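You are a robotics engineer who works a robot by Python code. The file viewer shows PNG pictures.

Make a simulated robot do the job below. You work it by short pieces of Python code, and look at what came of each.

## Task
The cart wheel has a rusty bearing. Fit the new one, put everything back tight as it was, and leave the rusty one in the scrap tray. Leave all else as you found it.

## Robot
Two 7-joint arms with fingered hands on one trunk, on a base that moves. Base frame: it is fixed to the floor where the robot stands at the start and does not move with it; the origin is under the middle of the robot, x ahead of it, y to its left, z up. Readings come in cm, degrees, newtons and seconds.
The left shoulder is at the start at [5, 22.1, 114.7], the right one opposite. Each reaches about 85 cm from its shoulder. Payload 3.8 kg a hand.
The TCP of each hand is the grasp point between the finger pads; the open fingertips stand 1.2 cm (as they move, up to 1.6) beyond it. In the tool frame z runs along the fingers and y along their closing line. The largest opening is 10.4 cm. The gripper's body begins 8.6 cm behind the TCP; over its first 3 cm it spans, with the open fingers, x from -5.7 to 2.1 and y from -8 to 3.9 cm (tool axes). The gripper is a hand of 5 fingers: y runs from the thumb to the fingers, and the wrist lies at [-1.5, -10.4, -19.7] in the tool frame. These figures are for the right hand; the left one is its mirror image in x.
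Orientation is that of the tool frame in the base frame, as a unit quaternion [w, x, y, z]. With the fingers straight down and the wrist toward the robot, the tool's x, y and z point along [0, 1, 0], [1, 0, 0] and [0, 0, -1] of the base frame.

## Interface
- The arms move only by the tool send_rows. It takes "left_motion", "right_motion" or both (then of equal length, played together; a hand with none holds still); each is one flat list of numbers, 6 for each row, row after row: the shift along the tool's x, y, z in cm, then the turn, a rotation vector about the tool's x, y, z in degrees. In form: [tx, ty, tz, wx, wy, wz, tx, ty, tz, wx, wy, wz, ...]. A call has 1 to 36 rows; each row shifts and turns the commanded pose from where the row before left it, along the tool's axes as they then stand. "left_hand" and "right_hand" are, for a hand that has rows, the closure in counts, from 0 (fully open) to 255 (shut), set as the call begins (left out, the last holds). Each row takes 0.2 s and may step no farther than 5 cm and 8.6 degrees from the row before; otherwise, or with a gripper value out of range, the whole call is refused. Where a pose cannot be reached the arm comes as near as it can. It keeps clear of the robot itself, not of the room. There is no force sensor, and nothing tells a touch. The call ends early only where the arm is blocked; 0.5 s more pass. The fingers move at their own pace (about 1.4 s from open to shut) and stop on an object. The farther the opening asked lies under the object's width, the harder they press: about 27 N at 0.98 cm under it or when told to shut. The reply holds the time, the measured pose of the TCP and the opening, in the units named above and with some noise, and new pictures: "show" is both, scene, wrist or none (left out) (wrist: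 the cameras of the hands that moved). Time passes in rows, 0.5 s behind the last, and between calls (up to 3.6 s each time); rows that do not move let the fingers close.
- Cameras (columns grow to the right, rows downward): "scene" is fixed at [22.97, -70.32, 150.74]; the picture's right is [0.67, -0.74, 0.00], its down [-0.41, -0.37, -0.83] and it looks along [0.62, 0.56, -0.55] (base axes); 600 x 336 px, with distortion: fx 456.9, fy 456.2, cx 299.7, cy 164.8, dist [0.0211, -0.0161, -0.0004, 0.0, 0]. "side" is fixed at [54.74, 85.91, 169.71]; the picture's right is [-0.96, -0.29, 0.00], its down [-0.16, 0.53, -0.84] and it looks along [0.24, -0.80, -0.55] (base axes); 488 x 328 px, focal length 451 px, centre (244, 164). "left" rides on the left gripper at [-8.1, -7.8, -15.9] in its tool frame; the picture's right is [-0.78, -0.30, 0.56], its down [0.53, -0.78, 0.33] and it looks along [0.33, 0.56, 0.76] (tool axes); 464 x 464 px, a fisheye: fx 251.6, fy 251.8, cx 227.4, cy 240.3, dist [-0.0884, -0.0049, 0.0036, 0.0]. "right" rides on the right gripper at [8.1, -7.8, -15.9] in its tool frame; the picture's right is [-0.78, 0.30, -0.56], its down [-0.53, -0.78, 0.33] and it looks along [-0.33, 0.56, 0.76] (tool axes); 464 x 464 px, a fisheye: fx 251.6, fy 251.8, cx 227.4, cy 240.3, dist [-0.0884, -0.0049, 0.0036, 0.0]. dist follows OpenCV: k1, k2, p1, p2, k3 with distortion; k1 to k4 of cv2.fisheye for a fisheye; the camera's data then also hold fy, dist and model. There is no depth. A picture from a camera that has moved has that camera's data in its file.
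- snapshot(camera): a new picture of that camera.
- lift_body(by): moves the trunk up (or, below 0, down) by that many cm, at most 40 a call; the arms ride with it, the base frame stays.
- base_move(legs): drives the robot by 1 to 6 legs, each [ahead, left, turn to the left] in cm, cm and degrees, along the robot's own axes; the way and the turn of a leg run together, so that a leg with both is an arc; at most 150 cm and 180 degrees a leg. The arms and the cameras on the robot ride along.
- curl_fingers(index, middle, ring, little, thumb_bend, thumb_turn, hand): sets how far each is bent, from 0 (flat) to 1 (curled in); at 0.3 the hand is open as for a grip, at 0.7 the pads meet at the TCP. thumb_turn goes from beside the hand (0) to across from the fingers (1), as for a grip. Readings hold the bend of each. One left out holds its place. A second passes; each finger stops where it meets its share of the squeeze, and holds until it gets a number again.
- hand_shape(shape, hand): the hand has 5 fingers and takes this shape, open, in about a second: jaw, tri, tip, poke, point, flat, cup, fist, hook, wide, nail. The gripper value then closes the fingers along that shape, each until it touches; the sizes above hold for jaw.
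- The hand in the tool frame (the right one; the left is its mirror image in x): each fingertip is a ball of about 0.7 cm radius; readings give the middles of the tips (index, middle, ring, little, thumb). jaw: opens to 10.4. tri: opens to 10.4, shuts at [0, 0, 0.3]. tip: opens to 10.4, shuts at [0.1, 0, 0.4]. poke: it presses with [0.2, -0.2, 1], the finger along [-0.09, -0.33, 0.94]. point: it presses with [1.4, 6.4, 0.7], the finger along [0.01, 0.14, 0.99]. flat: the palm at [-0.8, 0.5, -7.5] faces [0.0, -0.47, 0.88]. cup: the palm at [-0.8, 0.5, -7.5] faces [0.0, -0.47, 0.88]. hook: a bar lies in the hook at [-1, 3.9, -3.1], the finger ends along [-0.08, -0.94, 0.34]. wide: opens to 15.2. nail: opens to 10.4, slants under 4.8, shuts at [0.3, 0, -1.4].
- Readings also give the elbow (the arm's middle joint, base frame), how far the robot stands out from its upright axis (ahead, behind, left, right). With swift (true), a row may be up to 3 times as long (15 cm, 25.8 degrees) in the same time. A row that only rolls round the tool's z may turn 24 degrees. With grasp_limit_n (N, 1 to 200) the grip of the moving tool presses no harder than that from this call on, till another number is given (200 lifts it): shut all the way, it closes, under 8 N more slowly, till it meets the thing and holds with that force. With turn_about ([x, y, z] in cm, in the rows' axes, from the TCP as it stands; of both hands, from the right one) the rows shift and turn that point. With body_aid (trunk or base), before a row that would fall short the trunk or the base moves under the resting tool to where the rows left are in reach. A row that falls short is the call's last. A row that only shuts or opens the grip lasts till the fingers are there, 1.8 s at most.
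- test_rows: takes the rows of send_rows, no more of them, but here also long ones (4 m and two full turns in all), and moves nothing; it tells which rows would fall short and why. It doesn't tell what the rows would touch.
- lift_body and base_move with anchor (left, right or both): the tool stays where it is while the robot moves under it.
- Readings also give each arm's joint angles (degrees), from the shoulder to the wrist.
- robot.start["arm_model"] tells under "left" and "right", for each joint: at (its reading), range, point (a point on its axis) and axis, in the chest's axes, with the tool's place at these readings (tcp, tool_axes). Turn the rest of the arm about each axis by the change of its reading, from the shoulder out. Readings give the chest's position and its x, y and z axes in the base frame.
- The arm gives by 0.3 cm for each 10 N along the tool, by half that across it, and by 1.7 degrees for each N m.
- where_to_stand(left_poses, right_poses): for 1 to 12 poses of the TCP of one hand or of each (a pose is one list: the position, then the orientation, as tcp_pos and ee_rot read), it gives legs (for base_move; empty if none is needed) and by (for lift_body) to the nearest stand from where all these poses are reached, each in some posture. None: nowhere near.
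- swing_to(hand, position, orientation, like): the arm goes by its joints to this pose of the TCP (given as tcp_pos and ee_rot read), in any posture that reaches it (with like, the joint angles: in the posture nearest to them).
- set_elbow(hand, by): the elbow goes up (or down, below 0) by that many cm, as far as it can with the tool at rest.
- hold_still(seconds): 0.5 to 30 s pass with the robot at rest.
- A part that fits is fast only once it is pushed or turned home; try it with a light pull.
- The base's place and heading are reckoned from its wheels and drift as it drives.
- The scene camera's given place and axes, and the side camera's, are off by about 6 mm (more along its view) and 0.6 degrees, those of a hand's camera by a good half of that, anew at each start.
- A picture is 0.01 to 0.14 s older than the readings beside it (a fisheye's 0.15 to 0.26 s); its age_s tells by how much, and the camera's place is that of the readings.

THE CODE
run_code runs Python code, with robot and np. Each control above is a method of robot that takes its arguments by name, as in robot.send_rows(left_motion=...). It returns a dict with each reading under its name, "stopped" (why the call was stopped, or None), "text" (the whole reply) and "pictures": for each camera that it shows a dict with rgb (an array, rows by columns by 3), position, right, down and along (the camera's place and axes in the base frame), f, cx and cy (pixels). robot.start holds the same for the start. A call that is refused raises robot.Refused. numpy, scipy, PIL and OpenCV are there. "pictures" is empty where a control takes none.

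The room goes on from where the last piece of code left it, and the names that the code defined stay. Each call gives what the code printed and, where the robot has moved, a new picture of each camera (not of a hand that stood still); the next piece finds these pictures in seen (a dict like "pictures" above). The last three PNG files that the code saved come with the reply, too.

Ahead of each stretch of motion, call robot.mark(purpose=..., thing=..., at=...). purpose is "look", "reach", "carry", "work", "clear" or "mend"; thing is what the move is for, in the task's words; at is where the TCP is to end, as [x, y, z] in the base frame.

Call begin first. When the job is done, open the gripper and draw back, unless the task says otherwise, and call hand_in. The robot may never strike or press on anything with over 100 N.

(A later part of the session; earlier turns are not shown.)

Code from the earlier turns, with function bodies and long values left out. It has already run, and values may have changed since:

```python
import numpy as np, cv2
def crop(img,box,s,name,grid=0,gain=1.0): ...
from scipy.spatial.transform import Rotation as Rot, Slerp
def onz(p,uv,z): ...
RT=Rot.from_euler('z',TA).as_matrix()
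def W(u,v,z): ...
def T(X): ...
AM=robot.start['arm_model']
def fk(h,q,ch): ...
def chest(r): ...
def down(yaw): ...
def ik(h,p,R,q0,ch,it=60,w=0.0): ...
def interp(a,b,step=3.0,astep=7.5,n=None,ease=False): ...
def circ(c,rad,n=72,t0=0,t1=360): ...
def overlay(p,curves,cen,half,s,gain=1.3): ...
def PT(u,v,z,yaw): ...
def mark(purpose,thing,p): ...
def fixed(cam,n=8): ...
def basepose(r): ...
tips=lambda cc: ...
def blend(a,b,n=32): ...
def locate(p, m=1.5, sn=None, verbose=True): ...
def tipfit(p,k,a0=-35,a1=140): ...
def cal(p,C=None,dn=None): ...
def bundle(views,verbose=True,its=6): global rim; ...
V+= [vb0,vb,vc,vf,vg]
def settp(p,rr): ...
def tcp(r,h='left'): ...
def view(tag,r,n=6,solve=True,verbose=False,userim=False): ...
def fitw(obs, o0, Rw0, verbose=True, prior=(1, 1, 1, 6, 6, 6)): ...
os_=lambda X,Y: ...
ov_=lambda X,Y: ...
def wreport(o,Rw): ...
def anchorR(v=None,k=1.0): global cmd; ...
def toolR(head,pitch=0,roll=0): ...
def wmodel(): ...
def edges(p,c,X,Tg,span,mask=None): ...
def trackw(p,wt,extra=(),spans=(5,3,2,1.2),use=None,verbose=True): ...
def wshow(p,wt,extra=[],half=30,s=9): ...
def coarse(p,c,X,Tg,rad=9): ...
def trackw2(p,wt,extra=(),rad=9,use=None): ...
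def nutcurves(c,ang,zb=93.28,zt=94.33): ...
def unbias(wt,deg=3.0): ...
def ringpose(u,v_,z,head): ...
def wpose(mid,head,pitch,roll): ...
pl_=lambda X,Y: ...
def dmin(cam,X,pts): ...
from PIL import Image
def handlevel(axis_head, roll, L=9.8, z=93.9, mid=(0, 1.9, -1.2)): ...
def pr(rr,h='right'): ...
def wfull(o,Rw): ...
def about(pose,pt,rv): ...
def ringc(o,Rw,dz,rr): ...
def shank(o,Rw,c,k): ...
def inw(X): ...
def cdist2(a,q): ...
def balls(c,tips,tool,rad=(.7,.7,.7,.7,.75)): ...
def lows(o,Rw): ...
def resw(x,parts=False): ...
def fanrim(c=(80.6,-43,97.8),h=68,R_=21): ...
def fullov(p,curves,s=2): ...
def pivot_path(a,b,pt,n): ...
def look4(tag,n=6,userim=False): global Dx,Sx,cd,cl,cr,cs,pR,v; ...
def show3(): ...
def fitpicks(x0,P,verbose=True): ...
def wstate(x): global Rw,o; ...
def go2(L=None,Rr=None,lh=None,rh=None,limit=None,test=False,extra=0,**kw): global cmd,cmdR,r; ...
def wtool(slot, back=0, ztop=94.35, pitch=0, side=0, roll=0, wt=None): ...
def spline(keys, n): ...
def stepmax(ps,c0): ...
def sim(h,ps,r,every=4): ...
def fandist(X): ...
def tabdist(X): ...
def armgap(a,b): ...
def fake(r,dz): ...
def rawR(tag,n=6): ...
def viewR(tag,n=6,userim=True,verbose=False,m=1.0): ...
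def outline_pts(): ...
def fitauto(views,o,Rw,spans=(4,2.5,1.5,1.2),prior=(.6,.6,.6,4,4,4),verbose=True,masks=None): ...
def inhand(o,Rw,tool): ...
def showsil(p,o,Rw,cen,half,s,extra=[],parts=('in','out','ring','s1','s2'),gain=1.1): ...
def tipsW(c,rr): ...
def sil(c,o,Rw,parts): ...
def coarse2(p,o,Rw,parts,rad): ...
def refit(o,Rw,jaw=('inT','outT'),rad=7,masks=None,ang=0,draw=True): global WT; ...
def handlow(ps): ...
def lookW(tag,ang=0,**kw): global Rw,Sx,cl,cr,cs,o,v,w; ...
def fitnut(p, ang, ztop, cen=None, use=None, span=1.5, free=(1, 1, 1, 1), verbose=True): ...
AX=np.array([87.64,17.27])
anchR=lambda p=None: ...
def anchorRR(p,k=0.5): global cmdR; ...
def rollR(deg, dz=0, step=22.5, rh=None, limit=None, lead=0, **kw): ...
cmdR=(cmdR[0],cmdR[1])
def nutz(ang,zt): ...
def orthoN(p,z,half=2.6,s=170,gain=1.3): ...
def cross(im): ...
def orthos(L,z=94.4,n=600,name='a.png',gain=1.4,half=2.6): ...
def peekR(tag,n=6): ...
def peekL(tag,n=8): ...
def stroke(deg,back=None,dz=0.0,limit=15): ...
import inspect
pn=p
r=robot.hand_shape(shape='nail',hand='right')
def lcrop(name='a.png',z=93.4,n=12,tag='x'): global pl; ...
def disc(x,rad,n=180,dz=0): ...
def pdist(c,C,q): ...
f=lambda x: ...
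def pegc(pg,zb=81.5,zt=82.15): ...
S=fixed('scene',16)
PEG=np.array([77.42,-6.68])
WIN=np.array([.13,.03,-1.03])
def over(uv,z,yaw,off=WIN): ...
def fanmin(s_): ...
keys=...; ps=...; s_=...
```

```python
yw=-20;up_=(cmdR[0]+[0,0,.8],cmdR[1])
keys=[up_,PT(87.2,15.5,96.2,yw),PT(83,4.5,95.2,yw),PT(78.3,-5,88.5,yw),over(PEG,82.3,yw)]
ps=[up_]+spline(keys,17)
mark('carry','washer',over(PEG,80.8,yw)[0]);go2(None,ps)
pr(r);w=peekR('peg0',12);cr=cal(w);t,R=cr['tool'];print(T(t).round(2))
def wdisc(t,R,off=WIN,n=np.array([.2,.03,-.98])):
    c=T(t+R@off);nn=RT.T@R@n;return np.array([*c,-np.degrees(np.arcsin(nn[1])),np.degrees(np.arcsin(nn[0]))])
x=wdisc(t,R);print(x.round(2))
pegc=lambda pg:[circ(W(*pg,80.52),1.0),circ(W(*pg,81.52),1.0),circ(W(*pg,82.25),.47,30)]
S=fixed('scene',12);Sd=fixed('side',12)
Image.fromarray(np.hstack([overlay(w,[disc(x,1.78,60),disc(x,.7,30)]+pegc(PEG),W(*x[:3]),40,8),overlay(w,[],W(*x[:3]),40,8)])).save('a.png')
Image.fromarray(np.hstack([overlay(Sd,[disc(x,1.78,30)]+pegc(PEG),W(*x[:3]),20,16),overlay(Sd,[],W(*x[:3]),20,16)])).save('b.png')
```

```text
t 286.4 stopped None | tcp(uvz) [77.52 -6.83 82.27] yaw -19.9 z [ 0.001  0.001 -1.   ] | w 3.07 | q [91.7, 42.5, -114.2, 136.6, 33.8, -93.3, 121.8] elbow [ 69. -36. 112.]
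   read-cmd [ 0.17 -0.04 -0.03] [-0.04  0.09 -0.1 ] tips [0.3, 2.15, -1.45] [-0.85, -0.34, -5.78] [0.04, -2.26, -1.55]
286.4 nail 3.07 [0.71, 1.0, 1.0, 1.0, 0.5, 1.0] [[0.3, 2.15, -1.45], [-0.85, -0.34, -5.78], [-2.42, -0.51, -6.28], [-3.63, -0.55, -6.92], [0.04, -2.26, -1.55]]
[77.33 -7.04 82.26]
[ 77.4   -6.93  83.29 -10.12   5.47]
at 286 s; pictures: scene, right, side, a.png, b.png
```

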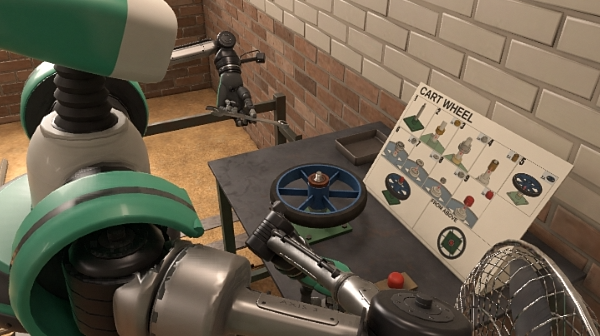

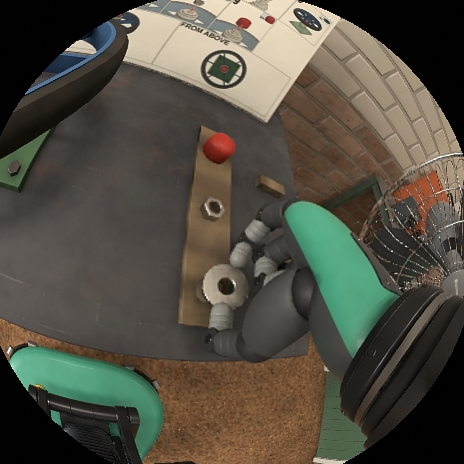

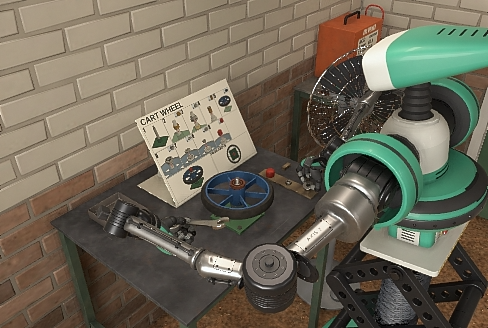

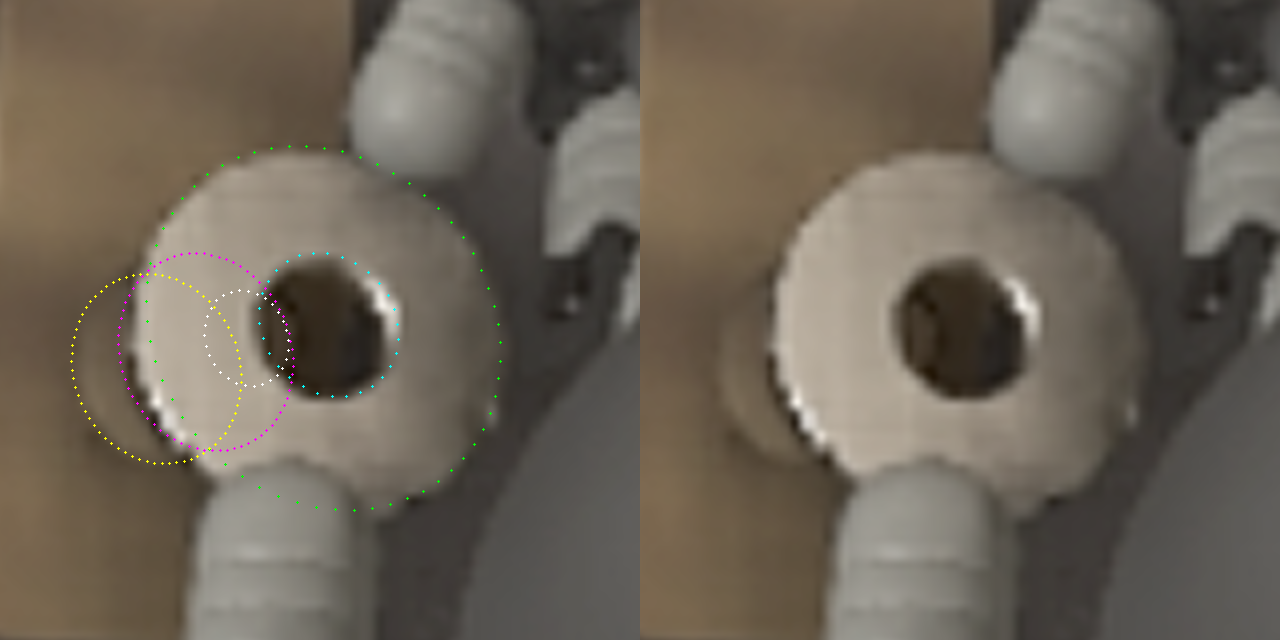

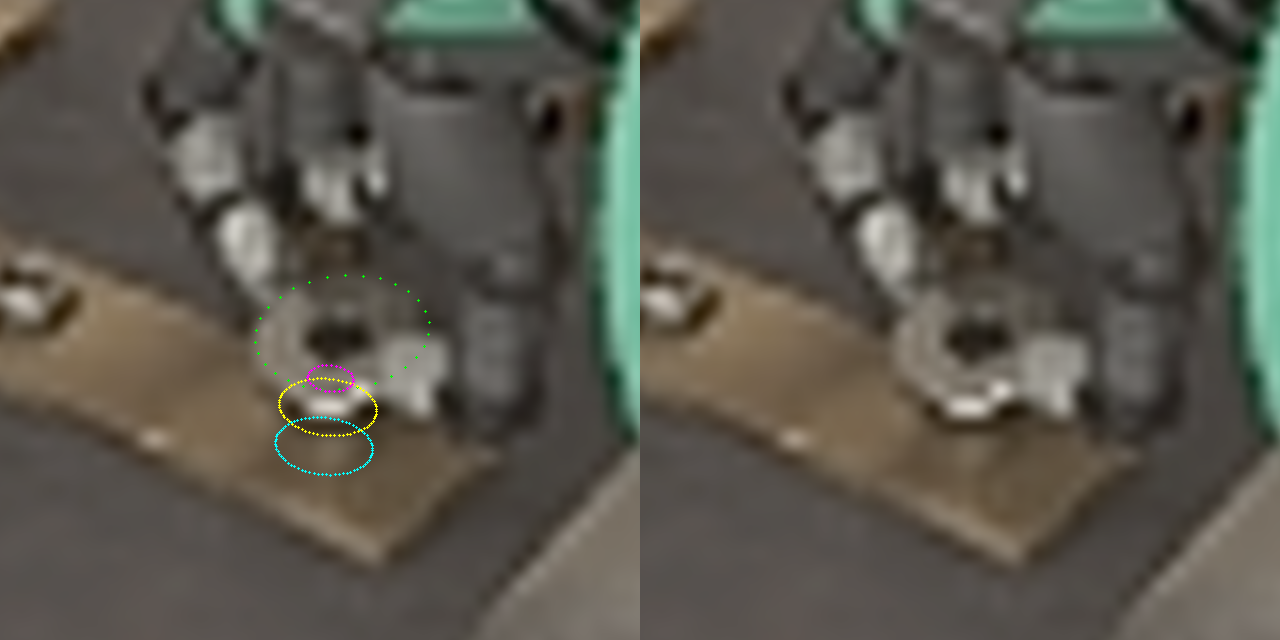

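```python
G=over(PEG+[0.0,0.1],80.88,-20)
go2(None,[over(PEG+[0.0,0.1],82.0,-20)]+interp(over(PEG+[0.0,0.1],82.0,-20),G,n=3))
pr(r);w=peekR('peg1',12);cr=cal(w);t,R=cr['tool'];print(T(t).round(2))
x=wdisc(t,R);print(x.round(2));Sd=fixed('side',12)
Image.fromarray(np.hstack([overlay(w,[disc(x,1.78,60),disc(x,.7,30)]+pegc(PEG),W(*x[:3]),40,8),overlay(w,[],W(*x[:3]),40,8)])).save('a.png')
Image.fromarray(np.hstack([overlay(Sd,[disc(x,1.78,30)]+pegc(PEG),W(*x[:3]),20,16),overlay(Sd,[],W(*x[:3]),20,16)])).save('b.png')
```

```text
t 287.6 stopped None | tcp(uvz) [77.46 -6.76 81.06] yaw -20.1 z [ 0.002  0.003 -1.   ] | w 3.07 | q [90.2, 41.6, -115.0, 135.2, 32.0, -92.9, 122.5] elbow [ 69. -36. 111.]
   read-cmd [ 0.11 -0.07  0.18] [-0.08  0.19  0.06] tips [0.3, 2.15, -1.45] [-0.85, -0.34, -5.78] [0.04, -2.26, -1.55]
287.6 nail 3.07 [0.71, 1.0, 1.0, 1.0, 0.5, 1.0] [[0.3, 2.15, -1.45], [-0.85, -0.34, -5.78], [-2.42, -0.51, -6.28], [-3.63, -0.55, -6.92], [0.04, -2.26, -1.55]]
[77.4  -6.91 81.09]
[ 77.47  -6.8   82.12 -10.11   5.4 ]
at 288 s; pictures: scene, right, side, a.png, b.png
```

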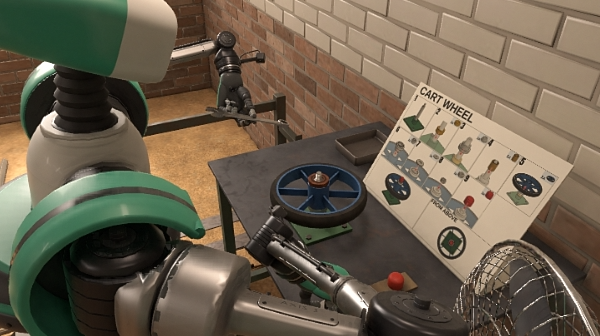

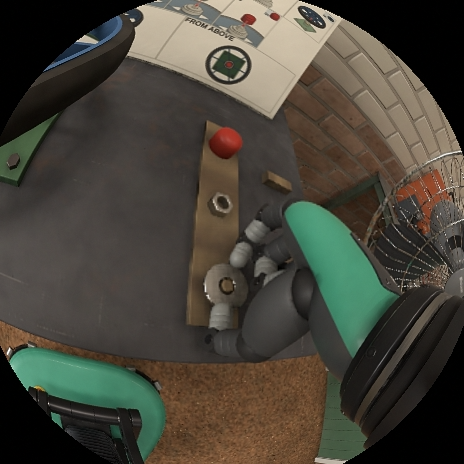

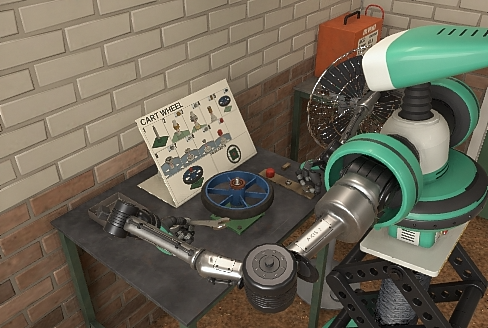

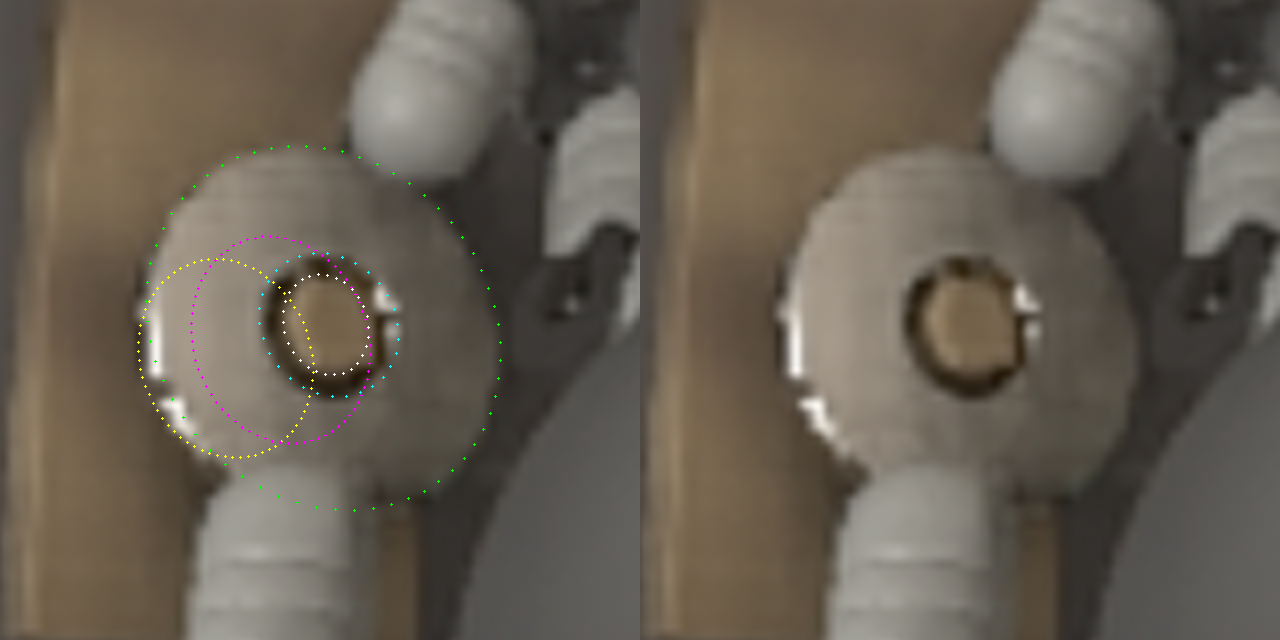

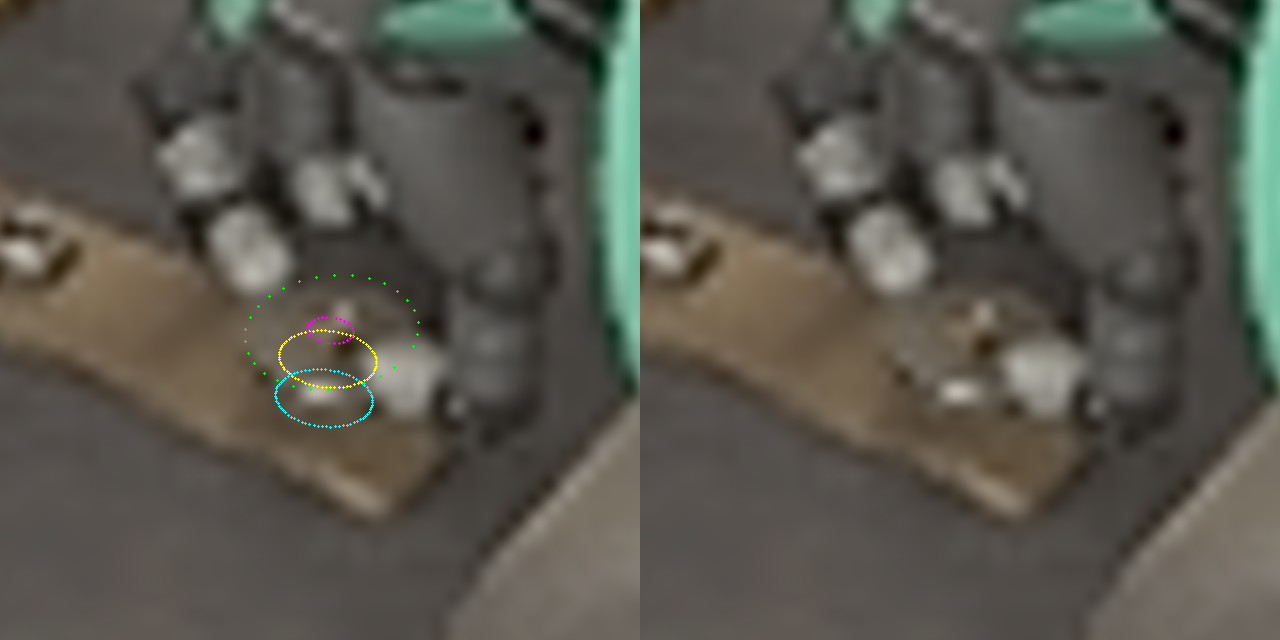

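```python
G=over(PEG+[-0.02,0.15],80.7,-20);go2(None,[G])
U1=(G[0]+[0,0,3.0],G[1]);mark('clear','washer',U1[0])
go2(None,[G,G]+interp(G,U1,n=3),rh=152)
pr(r);w=peekR('peg2',12);cr=cal(w);t,R=cr['tool'];print(T(t).round(2));pw=w
x=np.array([*PEG,81.8,0,0]);Sd=fixed('side',12)
Image.fromarray(np.hstack([overlay(w,[disc(x,1.78,60),disc(x,.7,30)]+pegc(PEG)[2:],W(*x[:3]),40,8),overlay(w,[],W(*x[:3]),40,8)])).save('a.png')
```

```text
t 288.0 stopped None | tcp(uvz) [77.44 -6.72 81.06] yaw -20.1 z [ 0.002  0.003 -1.   ] | w 3.05 | q [90.0, 41.5, -115.0, 135.0, 31.8, -92.8, 122.5] elbow [ 69. -36. 111.]
   read-cmd [ 0.11 -0.08  0.36] [-0.08  0.19  0.06] tips [0.19, 2.19, -1.38] [-0.85, -0.34, -5.78] [0.04, -2.26, -1.55]
t 290.3 stopped None | tcp(uvz) [77.36 -6.81 83.81] yaw -20.1 z [ 0.002  0.003 -1.   ] | w 4.21 | q [92.2, 43.1, -111.7, 137.8, 35.8, -94.8, 120.6] elbow [ 69. -37. 112.]
   read-cmd [ 0.03 -0.17  0.11] [-0.08  0.19  0.06] tips [0.11, 2.84, -1.46] [-0.9, -0.37, -4.8] [0.04, -2.83, -1.56]
290.3 nail 4.21 [0.64, 0.93, 0.95, 0.97, 0.41, 1.0] [[0.11, 2.84, -1.46], [-0.9, -0.37, -4.8], [-2.5, -0.71, -5.58], [-3.69, -0.91, -6.18], [0.04, -2.83, -1.56]]
[77.36 -6.8  83.69]
at 290 s; pictures: scene, right, side, a.png
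```

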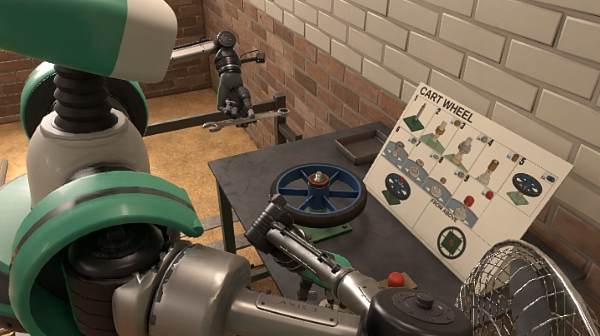

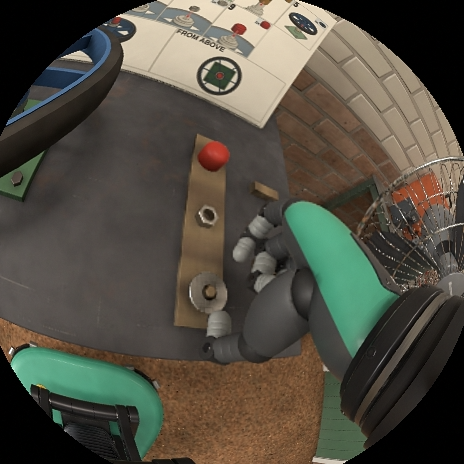

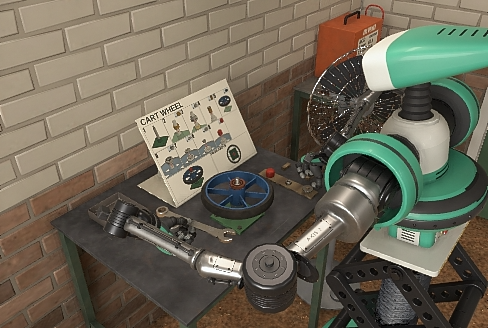

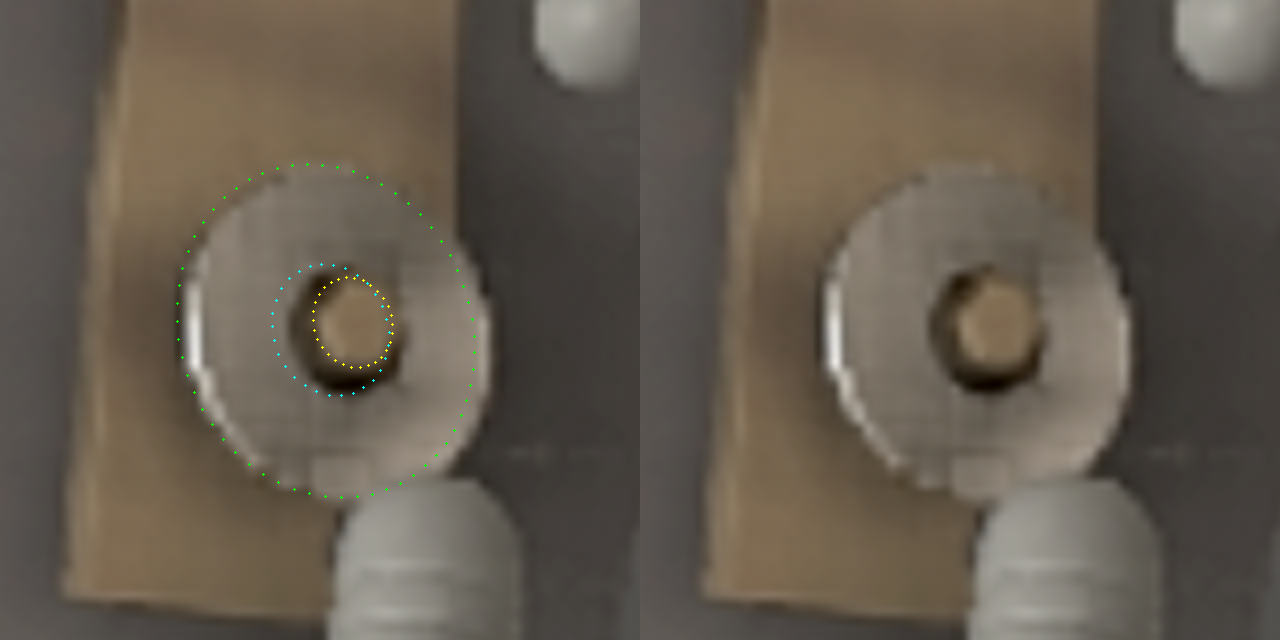

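```python
print(r['text'])
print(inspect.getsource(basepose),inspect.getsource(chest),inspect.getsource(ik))
def asq(P):
    q=Rot.from_matrix(P[1]).as_quat();return [*P[0].round(2).tolist(),float(q[3]),*q[:3].tolist()]
for L in ([PT(*AX,93,30),PT(99.33,33.7,82.5,45),PT(112.5,38,84,40)],):
    print(robot.where_to_stand(right_poses=[asq(P) for P in L])['text'])
Sd=fixed('side',12);crop(Sd['rgb'],(280,130,488,328),5,'a.png',grid=20,gain=1.5)
crop(w['rgb'],(0,300,240,464),5,'b.png',grid=20,gain=1.5)
pl=peekL('room',8);crop(pl['rgb'],(0,0,464,464),2,'c.png',gain=1.4)
```

```text
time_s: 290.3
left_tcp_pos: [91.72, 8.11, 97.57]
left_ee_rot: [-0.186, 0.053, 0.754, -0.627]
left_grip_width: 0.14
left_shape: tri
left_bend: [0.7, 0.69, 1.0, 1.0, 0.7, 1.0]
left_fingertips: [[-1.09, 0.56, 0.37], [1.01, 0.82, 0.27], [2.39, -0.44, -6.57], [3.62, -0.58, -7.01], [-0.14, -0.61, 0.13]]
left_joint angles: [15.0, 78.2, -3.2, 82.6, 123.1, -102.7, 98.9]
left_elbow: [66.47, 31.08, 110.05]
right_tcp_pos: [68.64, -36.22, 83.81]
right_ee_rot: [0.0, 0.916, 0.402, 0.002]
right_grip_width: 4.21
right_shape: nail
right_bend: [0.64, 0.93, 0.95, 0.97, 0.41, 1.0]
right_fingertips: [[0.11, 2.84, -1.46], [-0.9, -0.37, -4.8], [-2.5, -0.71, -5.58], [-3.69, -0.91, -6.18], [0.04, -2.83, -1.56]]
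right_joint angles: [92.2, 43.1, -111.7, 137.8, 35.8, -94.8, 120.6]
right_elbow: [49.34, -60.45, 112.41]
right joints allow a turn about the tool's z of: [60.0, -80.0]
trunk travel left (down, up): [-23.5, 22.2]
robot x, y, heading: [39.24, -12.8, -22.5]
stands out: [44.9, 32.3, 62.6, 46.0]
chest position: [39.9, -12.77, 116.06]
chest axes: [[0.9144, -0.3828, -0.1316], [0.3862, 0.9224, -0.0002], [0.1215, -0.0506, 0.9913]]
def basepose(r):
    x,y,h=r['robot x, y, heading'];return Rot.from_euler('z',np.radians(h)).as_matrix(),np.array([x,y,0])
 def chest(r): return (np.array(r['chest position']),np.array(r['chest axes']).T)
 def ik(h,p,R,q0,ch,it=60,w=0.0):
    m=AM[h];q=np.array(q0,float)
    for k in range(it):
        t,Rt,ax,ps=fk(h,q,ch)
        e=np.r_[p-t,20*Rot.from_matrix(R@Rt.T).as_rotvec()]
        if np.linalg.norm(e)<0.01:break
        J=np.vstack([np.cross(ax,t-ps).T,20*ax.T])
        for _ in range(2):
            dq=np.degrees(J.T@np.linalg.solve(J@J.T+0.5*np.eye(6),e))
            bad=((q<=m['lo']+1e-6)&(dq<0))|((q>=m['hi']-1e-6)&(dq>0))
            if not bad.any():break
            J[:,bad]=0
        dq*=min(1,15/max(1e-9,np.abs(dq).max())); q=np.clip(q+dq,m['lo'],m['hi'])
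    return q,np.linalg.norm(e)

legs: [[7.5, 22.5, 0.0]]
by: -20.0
at 290 s; pictures: scene, side, a.png, b.png, c.png
```

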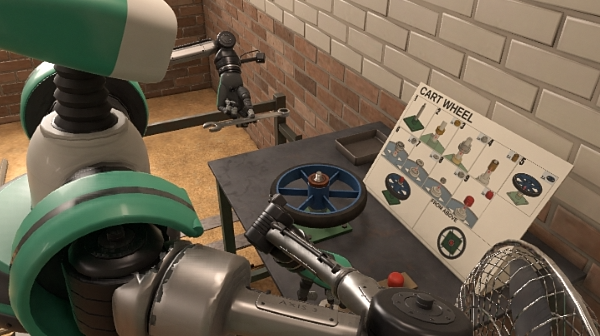

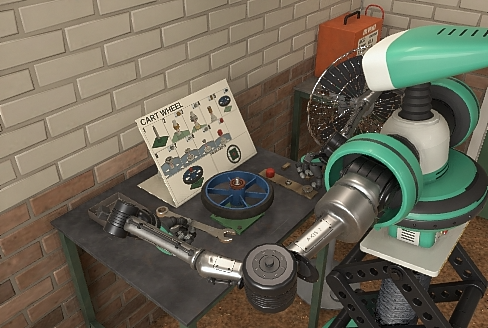

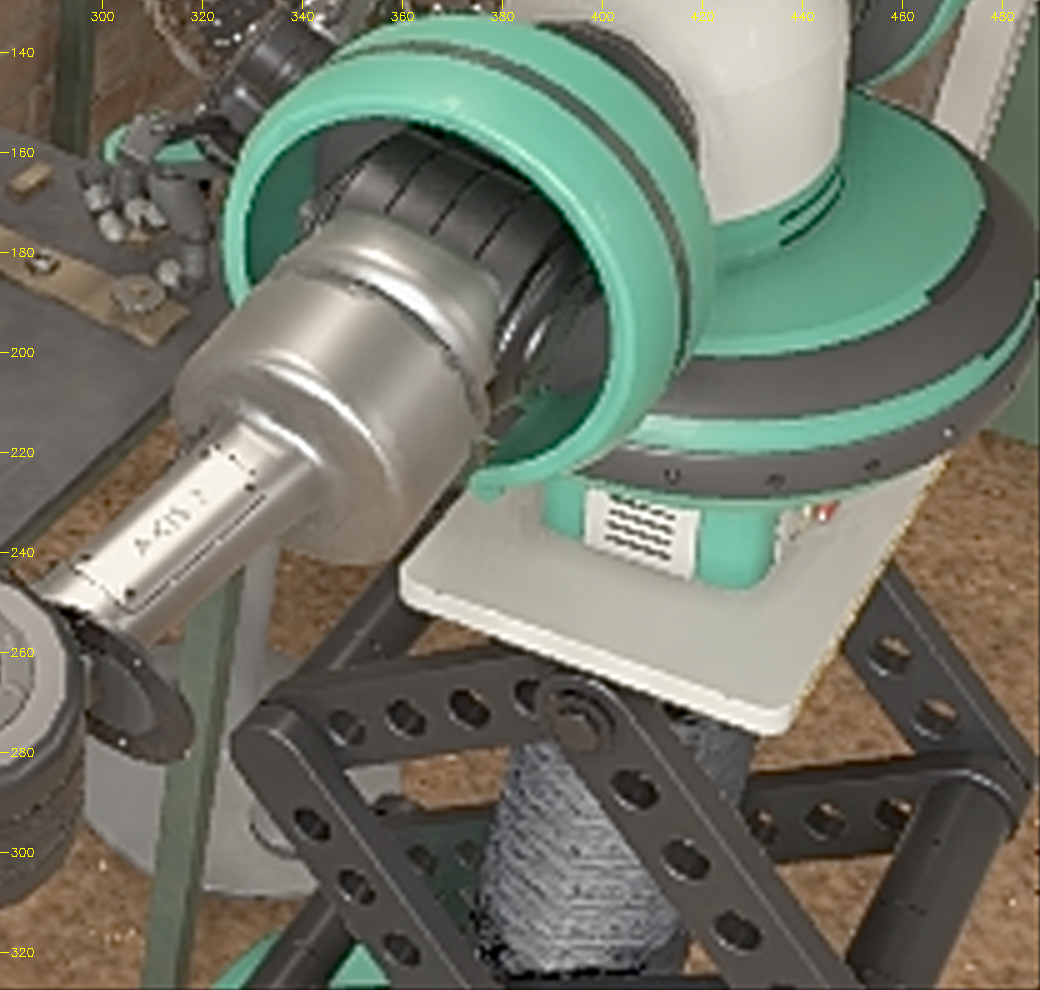

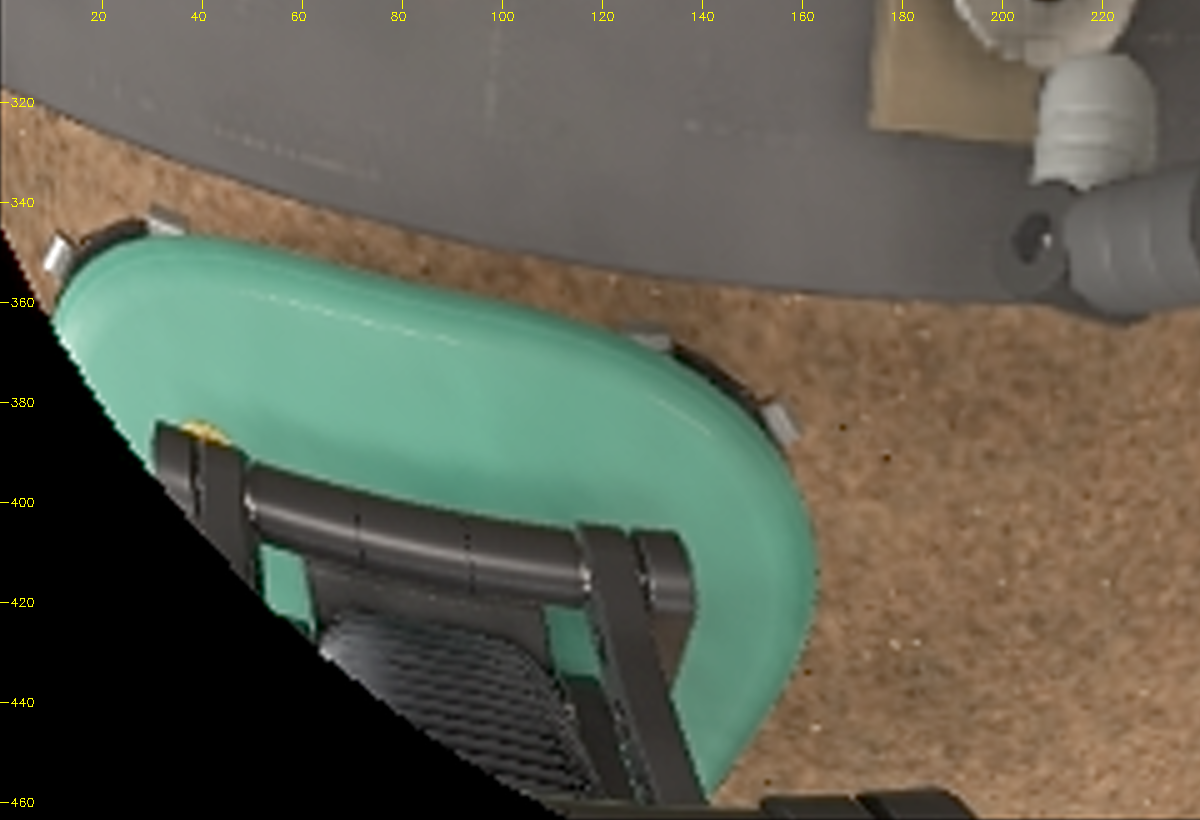

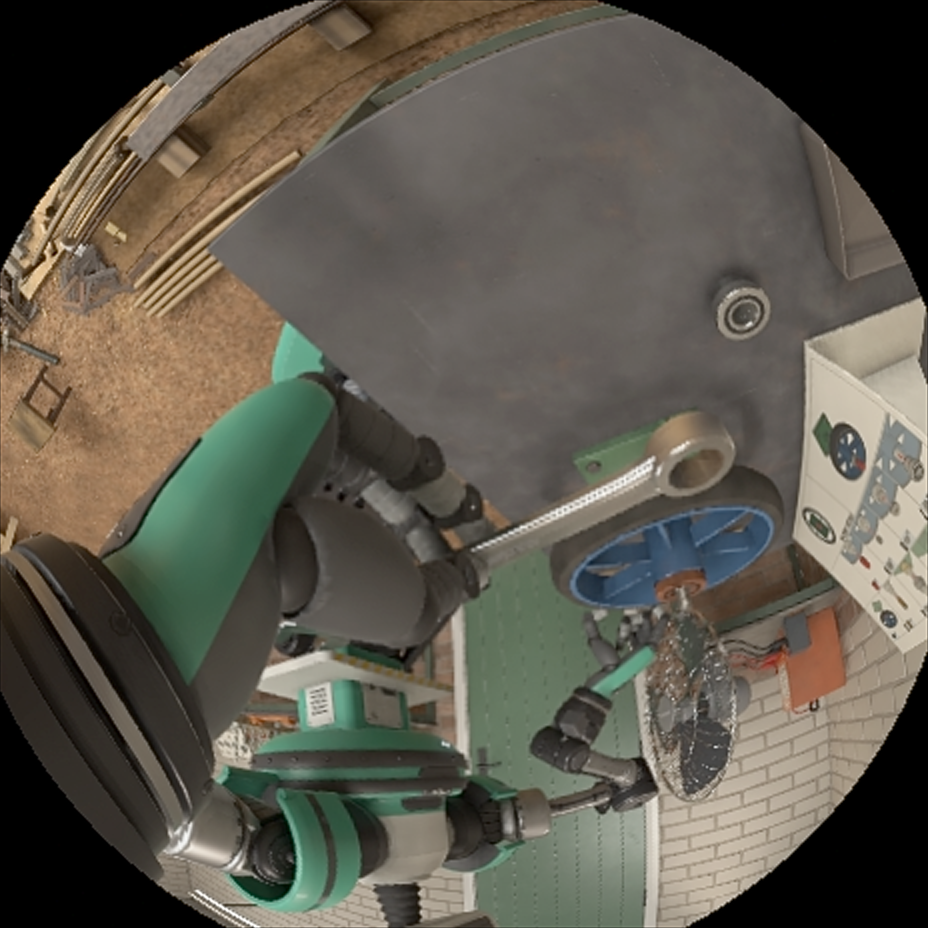

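```python
cl=cal(pl)
for q in [(136,290),(135,305),(142,310),(150,315),(160,314),(220,266),(298,155),(60,290),(120,290),(50,370),(30,440),(283,330),(273,380)]:
    print(q,T(onz(cl,np.array(q)/2.,2 if q[0]<270 or q[1]<300 else 20)).round(0))
def fakestand(cu,cv,turn,r0=None):
    r0=r0 or r;R0_,t0_=basepose(r0);M=Rot.from_euler('z',turn,degrees=True).as_matrix();t1=W(cu,cv,0);c0,cR=chest(r0)
    rf=dict(r0);rf['chest position']=t1+M@(c0-t0_);rf['chest axes']=(M@cR).T
    return rf,(lambda P:(t1+M@(P[0]-t0_),M@P[1]))
print(T(basepose(r)[1]))
def tilt(u,v,z,yaw,pitch):
    # pitch>0: wrist back, fingers slant forward along tool y
    return (W(u,v,z),down(yaw)@Rot.from_rotvec(np.radians([-pitch,0,0])).as_matrix())
print(T(tilt(0,0,0,0,15)[1][:,2]))
for (cu,cv,tu) in[(41.2,3.5,35),(42,2,45),(42,2,55),(44,3,45)]:
    rf,mv=fakestand(cu,cv,tu);print('---',cu,cv,tu,'shoulder',T(fk('right',r['right_joint angles'],chest(rf))[3][1]).round(0))
    q=np.array([90,30,-100,110,45,-90,110.])
    for nm,P in[('ax',PT(*AX,93,20)),('axup',PT(*AX,99,20)),('new',PT(99.33,33.7,82.5,40)),('tray',PT(112,37.5,84.5,40)),('tray10',tilt(112,37.5,84.5,40,10)),('tray20',tilt(112,37.5,84.5,40,20))]:
        q,e=ik('right',P[0],P[1],q,chest(rf),it=150);P_=fk('right',q,chest(rf))[3];print(nm,'e %.1f'%e,q.round(0),'reach %.1f'%np.linalg.norm(P_[5]-P_[1]),'el',T(P_[3]).round(0))
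```

```text
(136, 290) [-9. 56.  2.]
(135, 305) [-14.  53.   2.]
(142, 310) [-14.  50.   2.]
(150, 315) [-14.  47.   2.]
(160, 314) [-11.  45.   2.]
(220, 266) [15. 41.  2.]
(298, 155) [51. 50.  2.]
(60, 290) [-30.  80.   2.]
(120, 290) [-13.  60.   2.]
(50, 370) [-67.  69.   2.]
(30, 440) [-125.   64.    2.]
(283, 330) [26. 22. 20.]
(273, 380) [13. 12. 20.]
[41.15138079  3.19083987  0.        ]
[ 2.58819045e-01 -2.38715009e-17 -9.65925826e-01]
--- 41.2 3.5 35 shoulder [ 57. -12. 116.]
ax e 0.0 [100.  56. -98. 129.  50. -85.  92.] reach 32.1 el [ 86. -20. 116.]
axup e 0.0 [106.  56. -92. 129.  59. -89.  88.] reach 32.1 el [ 85. -20. 118.]
new e 0.0 [  89.   27. -100.   74.   54.  -51.   59.] reach 53.1 el [ 86.  -5. 111.]
tray e 2.8 [  87.    3. -100.   17.   89.  -41.   14.] reach 62.2 el [ 80.   6. 110.]
tray10 e 0.0 [  89.    9. -107.   31.   78.  -30.   31.] reach 61.4 el [ 82.   3. 111.]
tray20 e 0.0 [  92.   16. -115.   47.   46.  -23.   70.] reach 59.2 el [ 84.  -0. 112.]
--- 42 2 45 shoulder [ 61. -10. 116.]
ax e 0.0 [100.  67. -98. 136.  49. -88.  96.] reach 28.9 el [ 89. -19. 116.]
axup e 0.0 [106.  68. -93. 136.  59. -93.  92.] reach 28.9 el [ 89. -19. 118.]
new e 0.0 [  90.   41. -102.   85.   51.  -53.   67.] reach 49.9 el [ 89.  -6. 112.]
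tray e 0.0 [ 89.  22. -96.  36.  76. -44.  28.] reach 60.8 el [ 86.   4. 111.]
tray10 e 0.0 [  90.   31. -102.   54.   58.  -35.   51.] reach 58.0 el [ 88.  -1. 111.]
tray20 e 0.0 [  88.   35. -103.   63.   32.  -32.   75.] reach 56.0 el [ 89.  -3. 111.]
--- 42 2 55 shoulder [ 62.  -7. 116.]
ax e 0.0 [100.  84. -99. 144.  48. -90.  96.] reach 25.1 el [ 89. -19. 115.]
axup e 0.0 [107.  84. -92. 144.  59. -96.  92.] reach 25.1 el [ 89. -19. 116.]
new e 0.0 [  91.   57. -104.   95.   48.  -54.   72.] reach 46.3 el [ 92.  -5. 113.]
tray e 0.0 [  92.   44. -101.   58.   70.  -44.   41.] reach 57.2 el [ 90.   1. 113.]
tray10 e 0.0 [  92.   50. -105.   69.   51.  -37.   61.] reach 54.5 el [ 91.  -2. 113.]
tray20 e 0.0 [  88.   53. -103.   76.   26.  -36.   81.] reach 52.5 el [ 91.  -4. 112.]
--- 44 3 45 shoulder [ 63.  -9. 116.]
ax e 0.0 [100.  68. -98. 140.  49. -90.  98.] reach 26.9 el [ 91. -18. 116.]
axup e 0.0 [106.  68. -92. 140.  60. -95.  95.] reach 26.9 el [ 90. -18. 118.]
new e 0.0 [  90.   43. -102.   91.   48.  -55.   70.] reach 47.9 el [ 91.  -6. 112.]
tray e 0.0 [ 90.  29. -98.  50.  70. -45.  38.] reach 58.6 el [ 90.   1. 112.]
tray10 e 0.0 [  91.   35. -103.   63.   52.  -38.   58.] reach 55.9 el [ 91.  -2. 112.]
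tray20 e 0.0 [  88.   39. -102.   71.   28.  -36.   79.] reach 53.9 el [ 91.  -4. 111.]
at 290 s; pictures: none, as the robot has not moved
```

```python
yw=10
keys=[cmdR,PT(78.6,-4.5,91,-17),PT(82.5,4,96.8,-6),PT(87.0,15,97.2,7),PT(AX[0]+0.05,AX[1]-0.03,95.6,yw)]
ps=spline(keys,14);print(stepmax(ps,cmdR));s_=sim('right',ps,r,4);print('fan',fanmin(s_))
mark('reach','rusty bearing',W(*AX,93.2))
r=robot.hand_shape(shape='tri',hand='right')
go2(None,ps,rh=103)
w=viewR('rb0',10);pr(r)
orthos([w],92.95,n=800,name='b.png',half=3.2);lcrop(z=92.9);REF_RB=(w,pl,fixed('side',20))
```

```text
(np.float64(2.7), np.float64(2.9))
3 [79. -4. 92.] m 7 e 0.0 [ 100.   39. -100.  137.   51.  -98.  113.] el [ 70. -35. 116.] wr [ 69.  -2. 112.]
7 [83.  5. 97.] m 21 e 0.0 [104.  26. -93. 123.  58. -94. 102.] el [ 73. -29. 118.] wr [ 72.   4. 117.]
11 [87. 14. 98.] m 29 e 0.0 [104.  11. -92. 104.  58. -86.  89.] el [ 75. -21. 119.] wr [ 76.  11. 117.]
13 [88. 17. 96.] m 29 e 0.0 [102.   6. -94.  97.  57. -81.  85.] el [ 75. -19. 117.] wr [ 78.  14. 115.]
fan 8.403253056074824
t 294.6 stopped None | tcp(uvz) [87.48 17.51 95.86] yaw 9.9 z [-0.001  0.003 -1.   ] | w 6.25 | q [101.1, 6.3, -93.5, 97.6, 56.3, -81.6, 85.0] elbow [ 75. -19. 117.]
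   read-cmd [-0.21  0.27  0.26] [0.03 0.15 0.11] tips [0.9, 3.66, 0.4] [-0.93, 3.81, 0.43] [0.02, -3.91, 0.25]
viewR 69 rb0 n 22 rim 41 tool [87.42 17.42 95.7 ] tool-cmd [-0.27  0.18  0.1 ] [ 0.27  0.05 -0.03] dn [ 0.   -0.04 -0.1   0.21 -0.04 -0.13] cal [-0.06  0.2  -0.05 -0.05  0.37 -0.26]
294.6 tri 6.25 [0.47, 0.46, 0.95, 0.97, 0.46, 0.99] [[0.9, 3.66, 0.4], [-0.93, 3.81, 0.43], [-2.48, -0.73, -5.55], [-3.69, -0.91, -6.18], [0.02, -3.91, 0.25]]
at 295 s; pictures: scene, right, side, b.png, a.png
```

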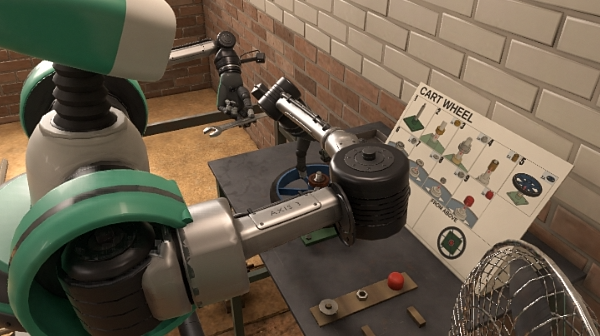

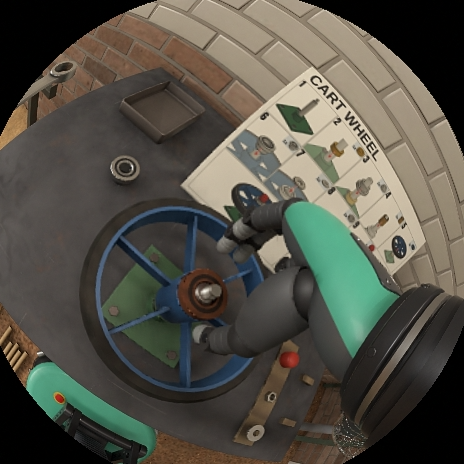

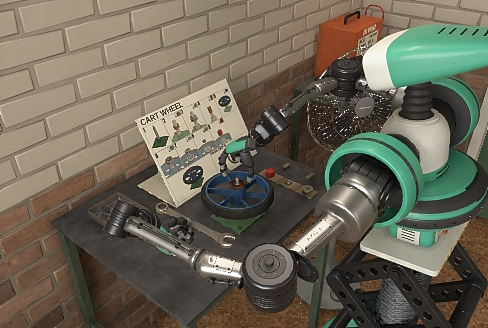

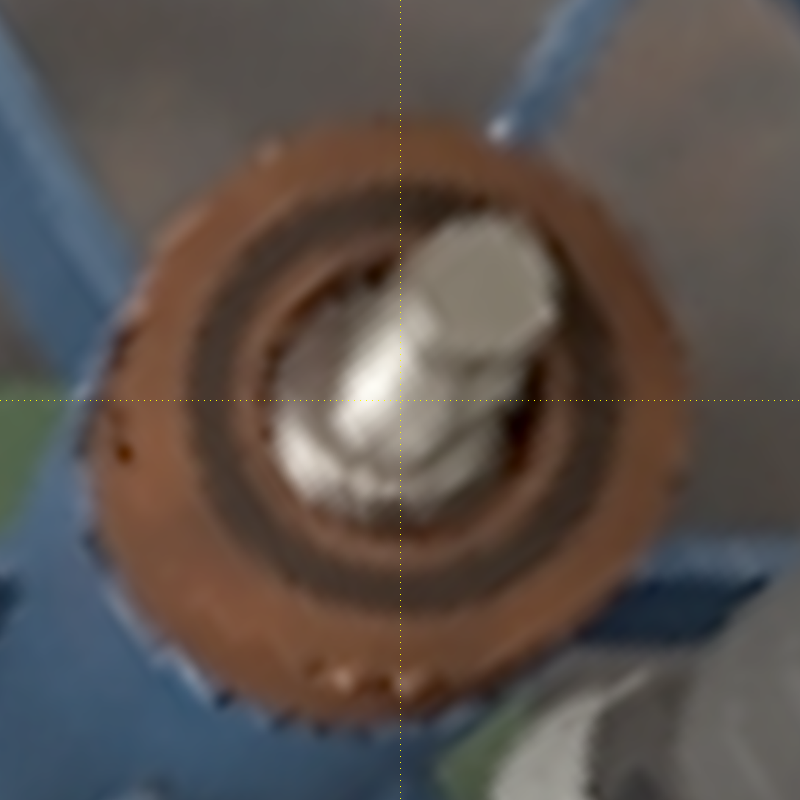

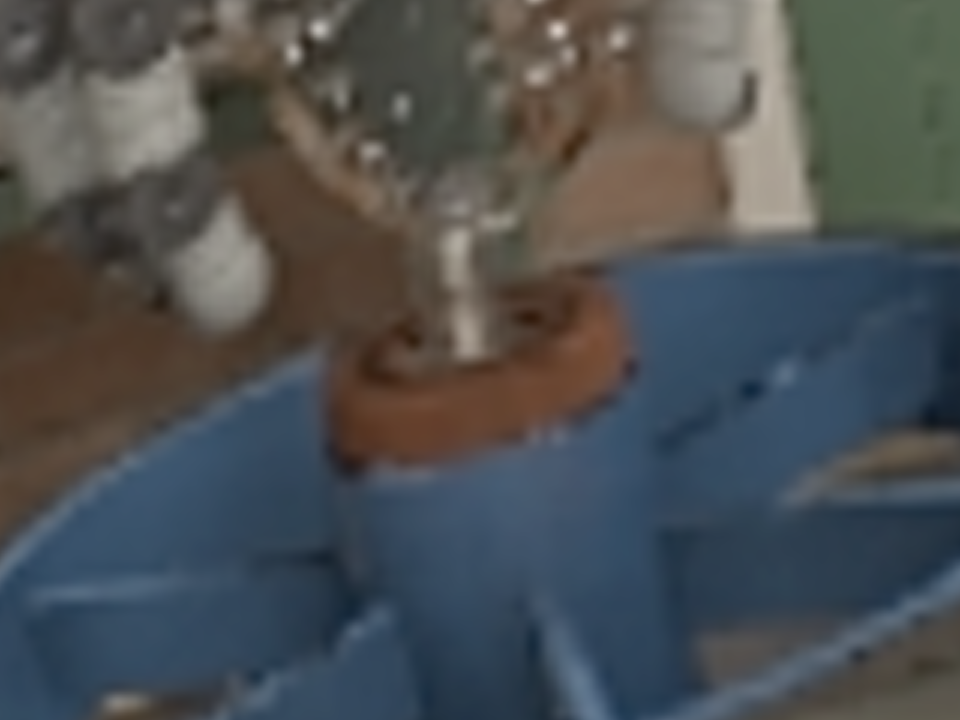

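```python
G=PT(AX[0]+0.1,AX[1]-0.06,93.15,yw)
go2(None,interp(cmdR,G,n=3))
w=peekR('rb1',8);t,R=cal(w)['tool'];print(T(t).round(2),(T(t)-[*AX,0]).round(2))
```

```text
t 295.7 stopped None | tcp(uvz) [87.65 17.17 93.36] yaw 9.8 z [-0.002  0.005 -1.   ] | w 6.25 | q [98.7, 6.7, -95.5, 97.7, 53.5, -79.9, 86.1] elbow [ 75. -19. 116.]
   read-cmd [-0.09 -0.04  0.21] [0.05 0.31 0.2 ] tips [0.9, 3.66, 0.4] [-0.93, 3.81, 0.43] [0.02, -3.91, 0.25]
[87.55 17.17 93.29] [-9.000e-02 -1.000e-01  9.329e+01]
at 296 s; pictures: scene, right, side
```

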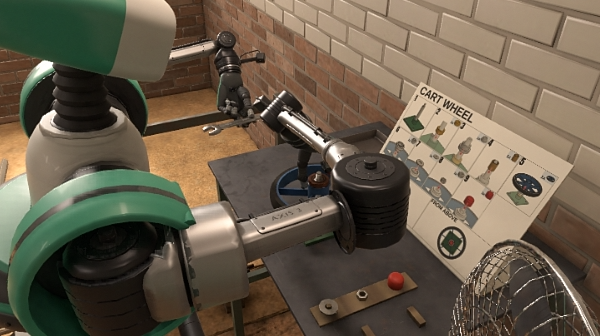

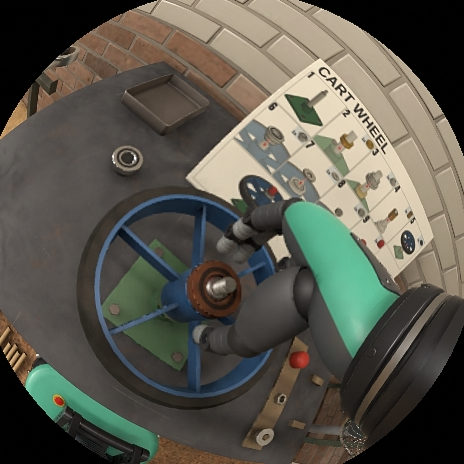

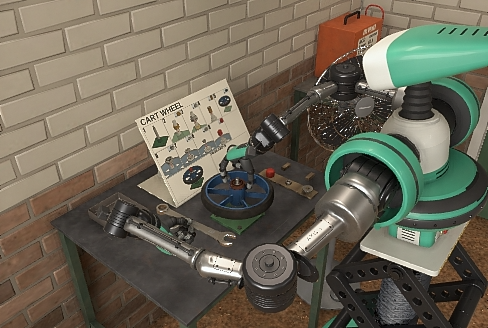

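```python
G=PT(AX[0]+0.16,AX[1]+0.0,92.95,yw)
go2(None,[G]*5,rh=255,limit=25);pr(r)
G1=(G[0]+[0,0,1.2],G[1]);mark('work','rusty bearing',G1[0])
go2(None,interp(G,G1,n=4));pr(r)
w=peekR('rb2',8);t,R=cal(w)['tool'];print(T(t).round(2))
lcrop(z=92.9);orthos([w],94.0,n=800,name='b.png',half=4)
```

```text
t 297.2 stopped None | tcp(uvz) [87.61 17.28 93.1 ] yaw 9.8 z [-0.002  0.005 -1.   ] | w 3.82 | q [98.6, 6.5, -95.6, 97.5, 53.3, -79.8, 86.1] elbow [ 75. -19. 116.]
   read-cmd [-0.19  0.01  0.15] [0.05 0.31 0.2 ] tips [0.87, 2.63, 0.4] [-0.94, 2.5, 0.53] [-0.04, -2.72, 0.32]
297.2 tri 3.82 [0.55, 0.57, 0.96, 0.98, 0.55, 1.0] [[0.87, 2.63, 0.4], [-0.94, 2.5, 0.53], [-2.48, -0.75, -5.65], [-3.7, -0.76, -6.38], [-0.04, -2.72, 0.32]]
t 298.5 stopped None | tcp(uvz) [87.82 17.22 94.31] yaw 9.9 z [-0.002  0.005 -1.   ] | w 3.3 | q [99.4, 6.7, -94.4, 97.6, 54.4, -80.7, 85.3] elbow [ 75. -19. 116.]
   read-cmd [ 0.02 -0.05  0.16] [0.05 0.31 0.11] tips [0.87, 2.63, 0.4] [-0.94, 2.5, 0.53] [-0.04, -2.72, 0.32]
298.5 tri 3.3 [0.55, 0.57, 1.0, 1.0, 0.55, 1.0] [[0.87, 2.63, 0.4], [-0.94, 2.5, 0.53], [-2.51, -0.63, -6.53], [-3.76, -0.61, -7.1], [-0.04, -2.72, 0.32]]
[87.69 17.19 94.24]
at 298 s; pictures: scene, right, side, a.png, b.png
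```

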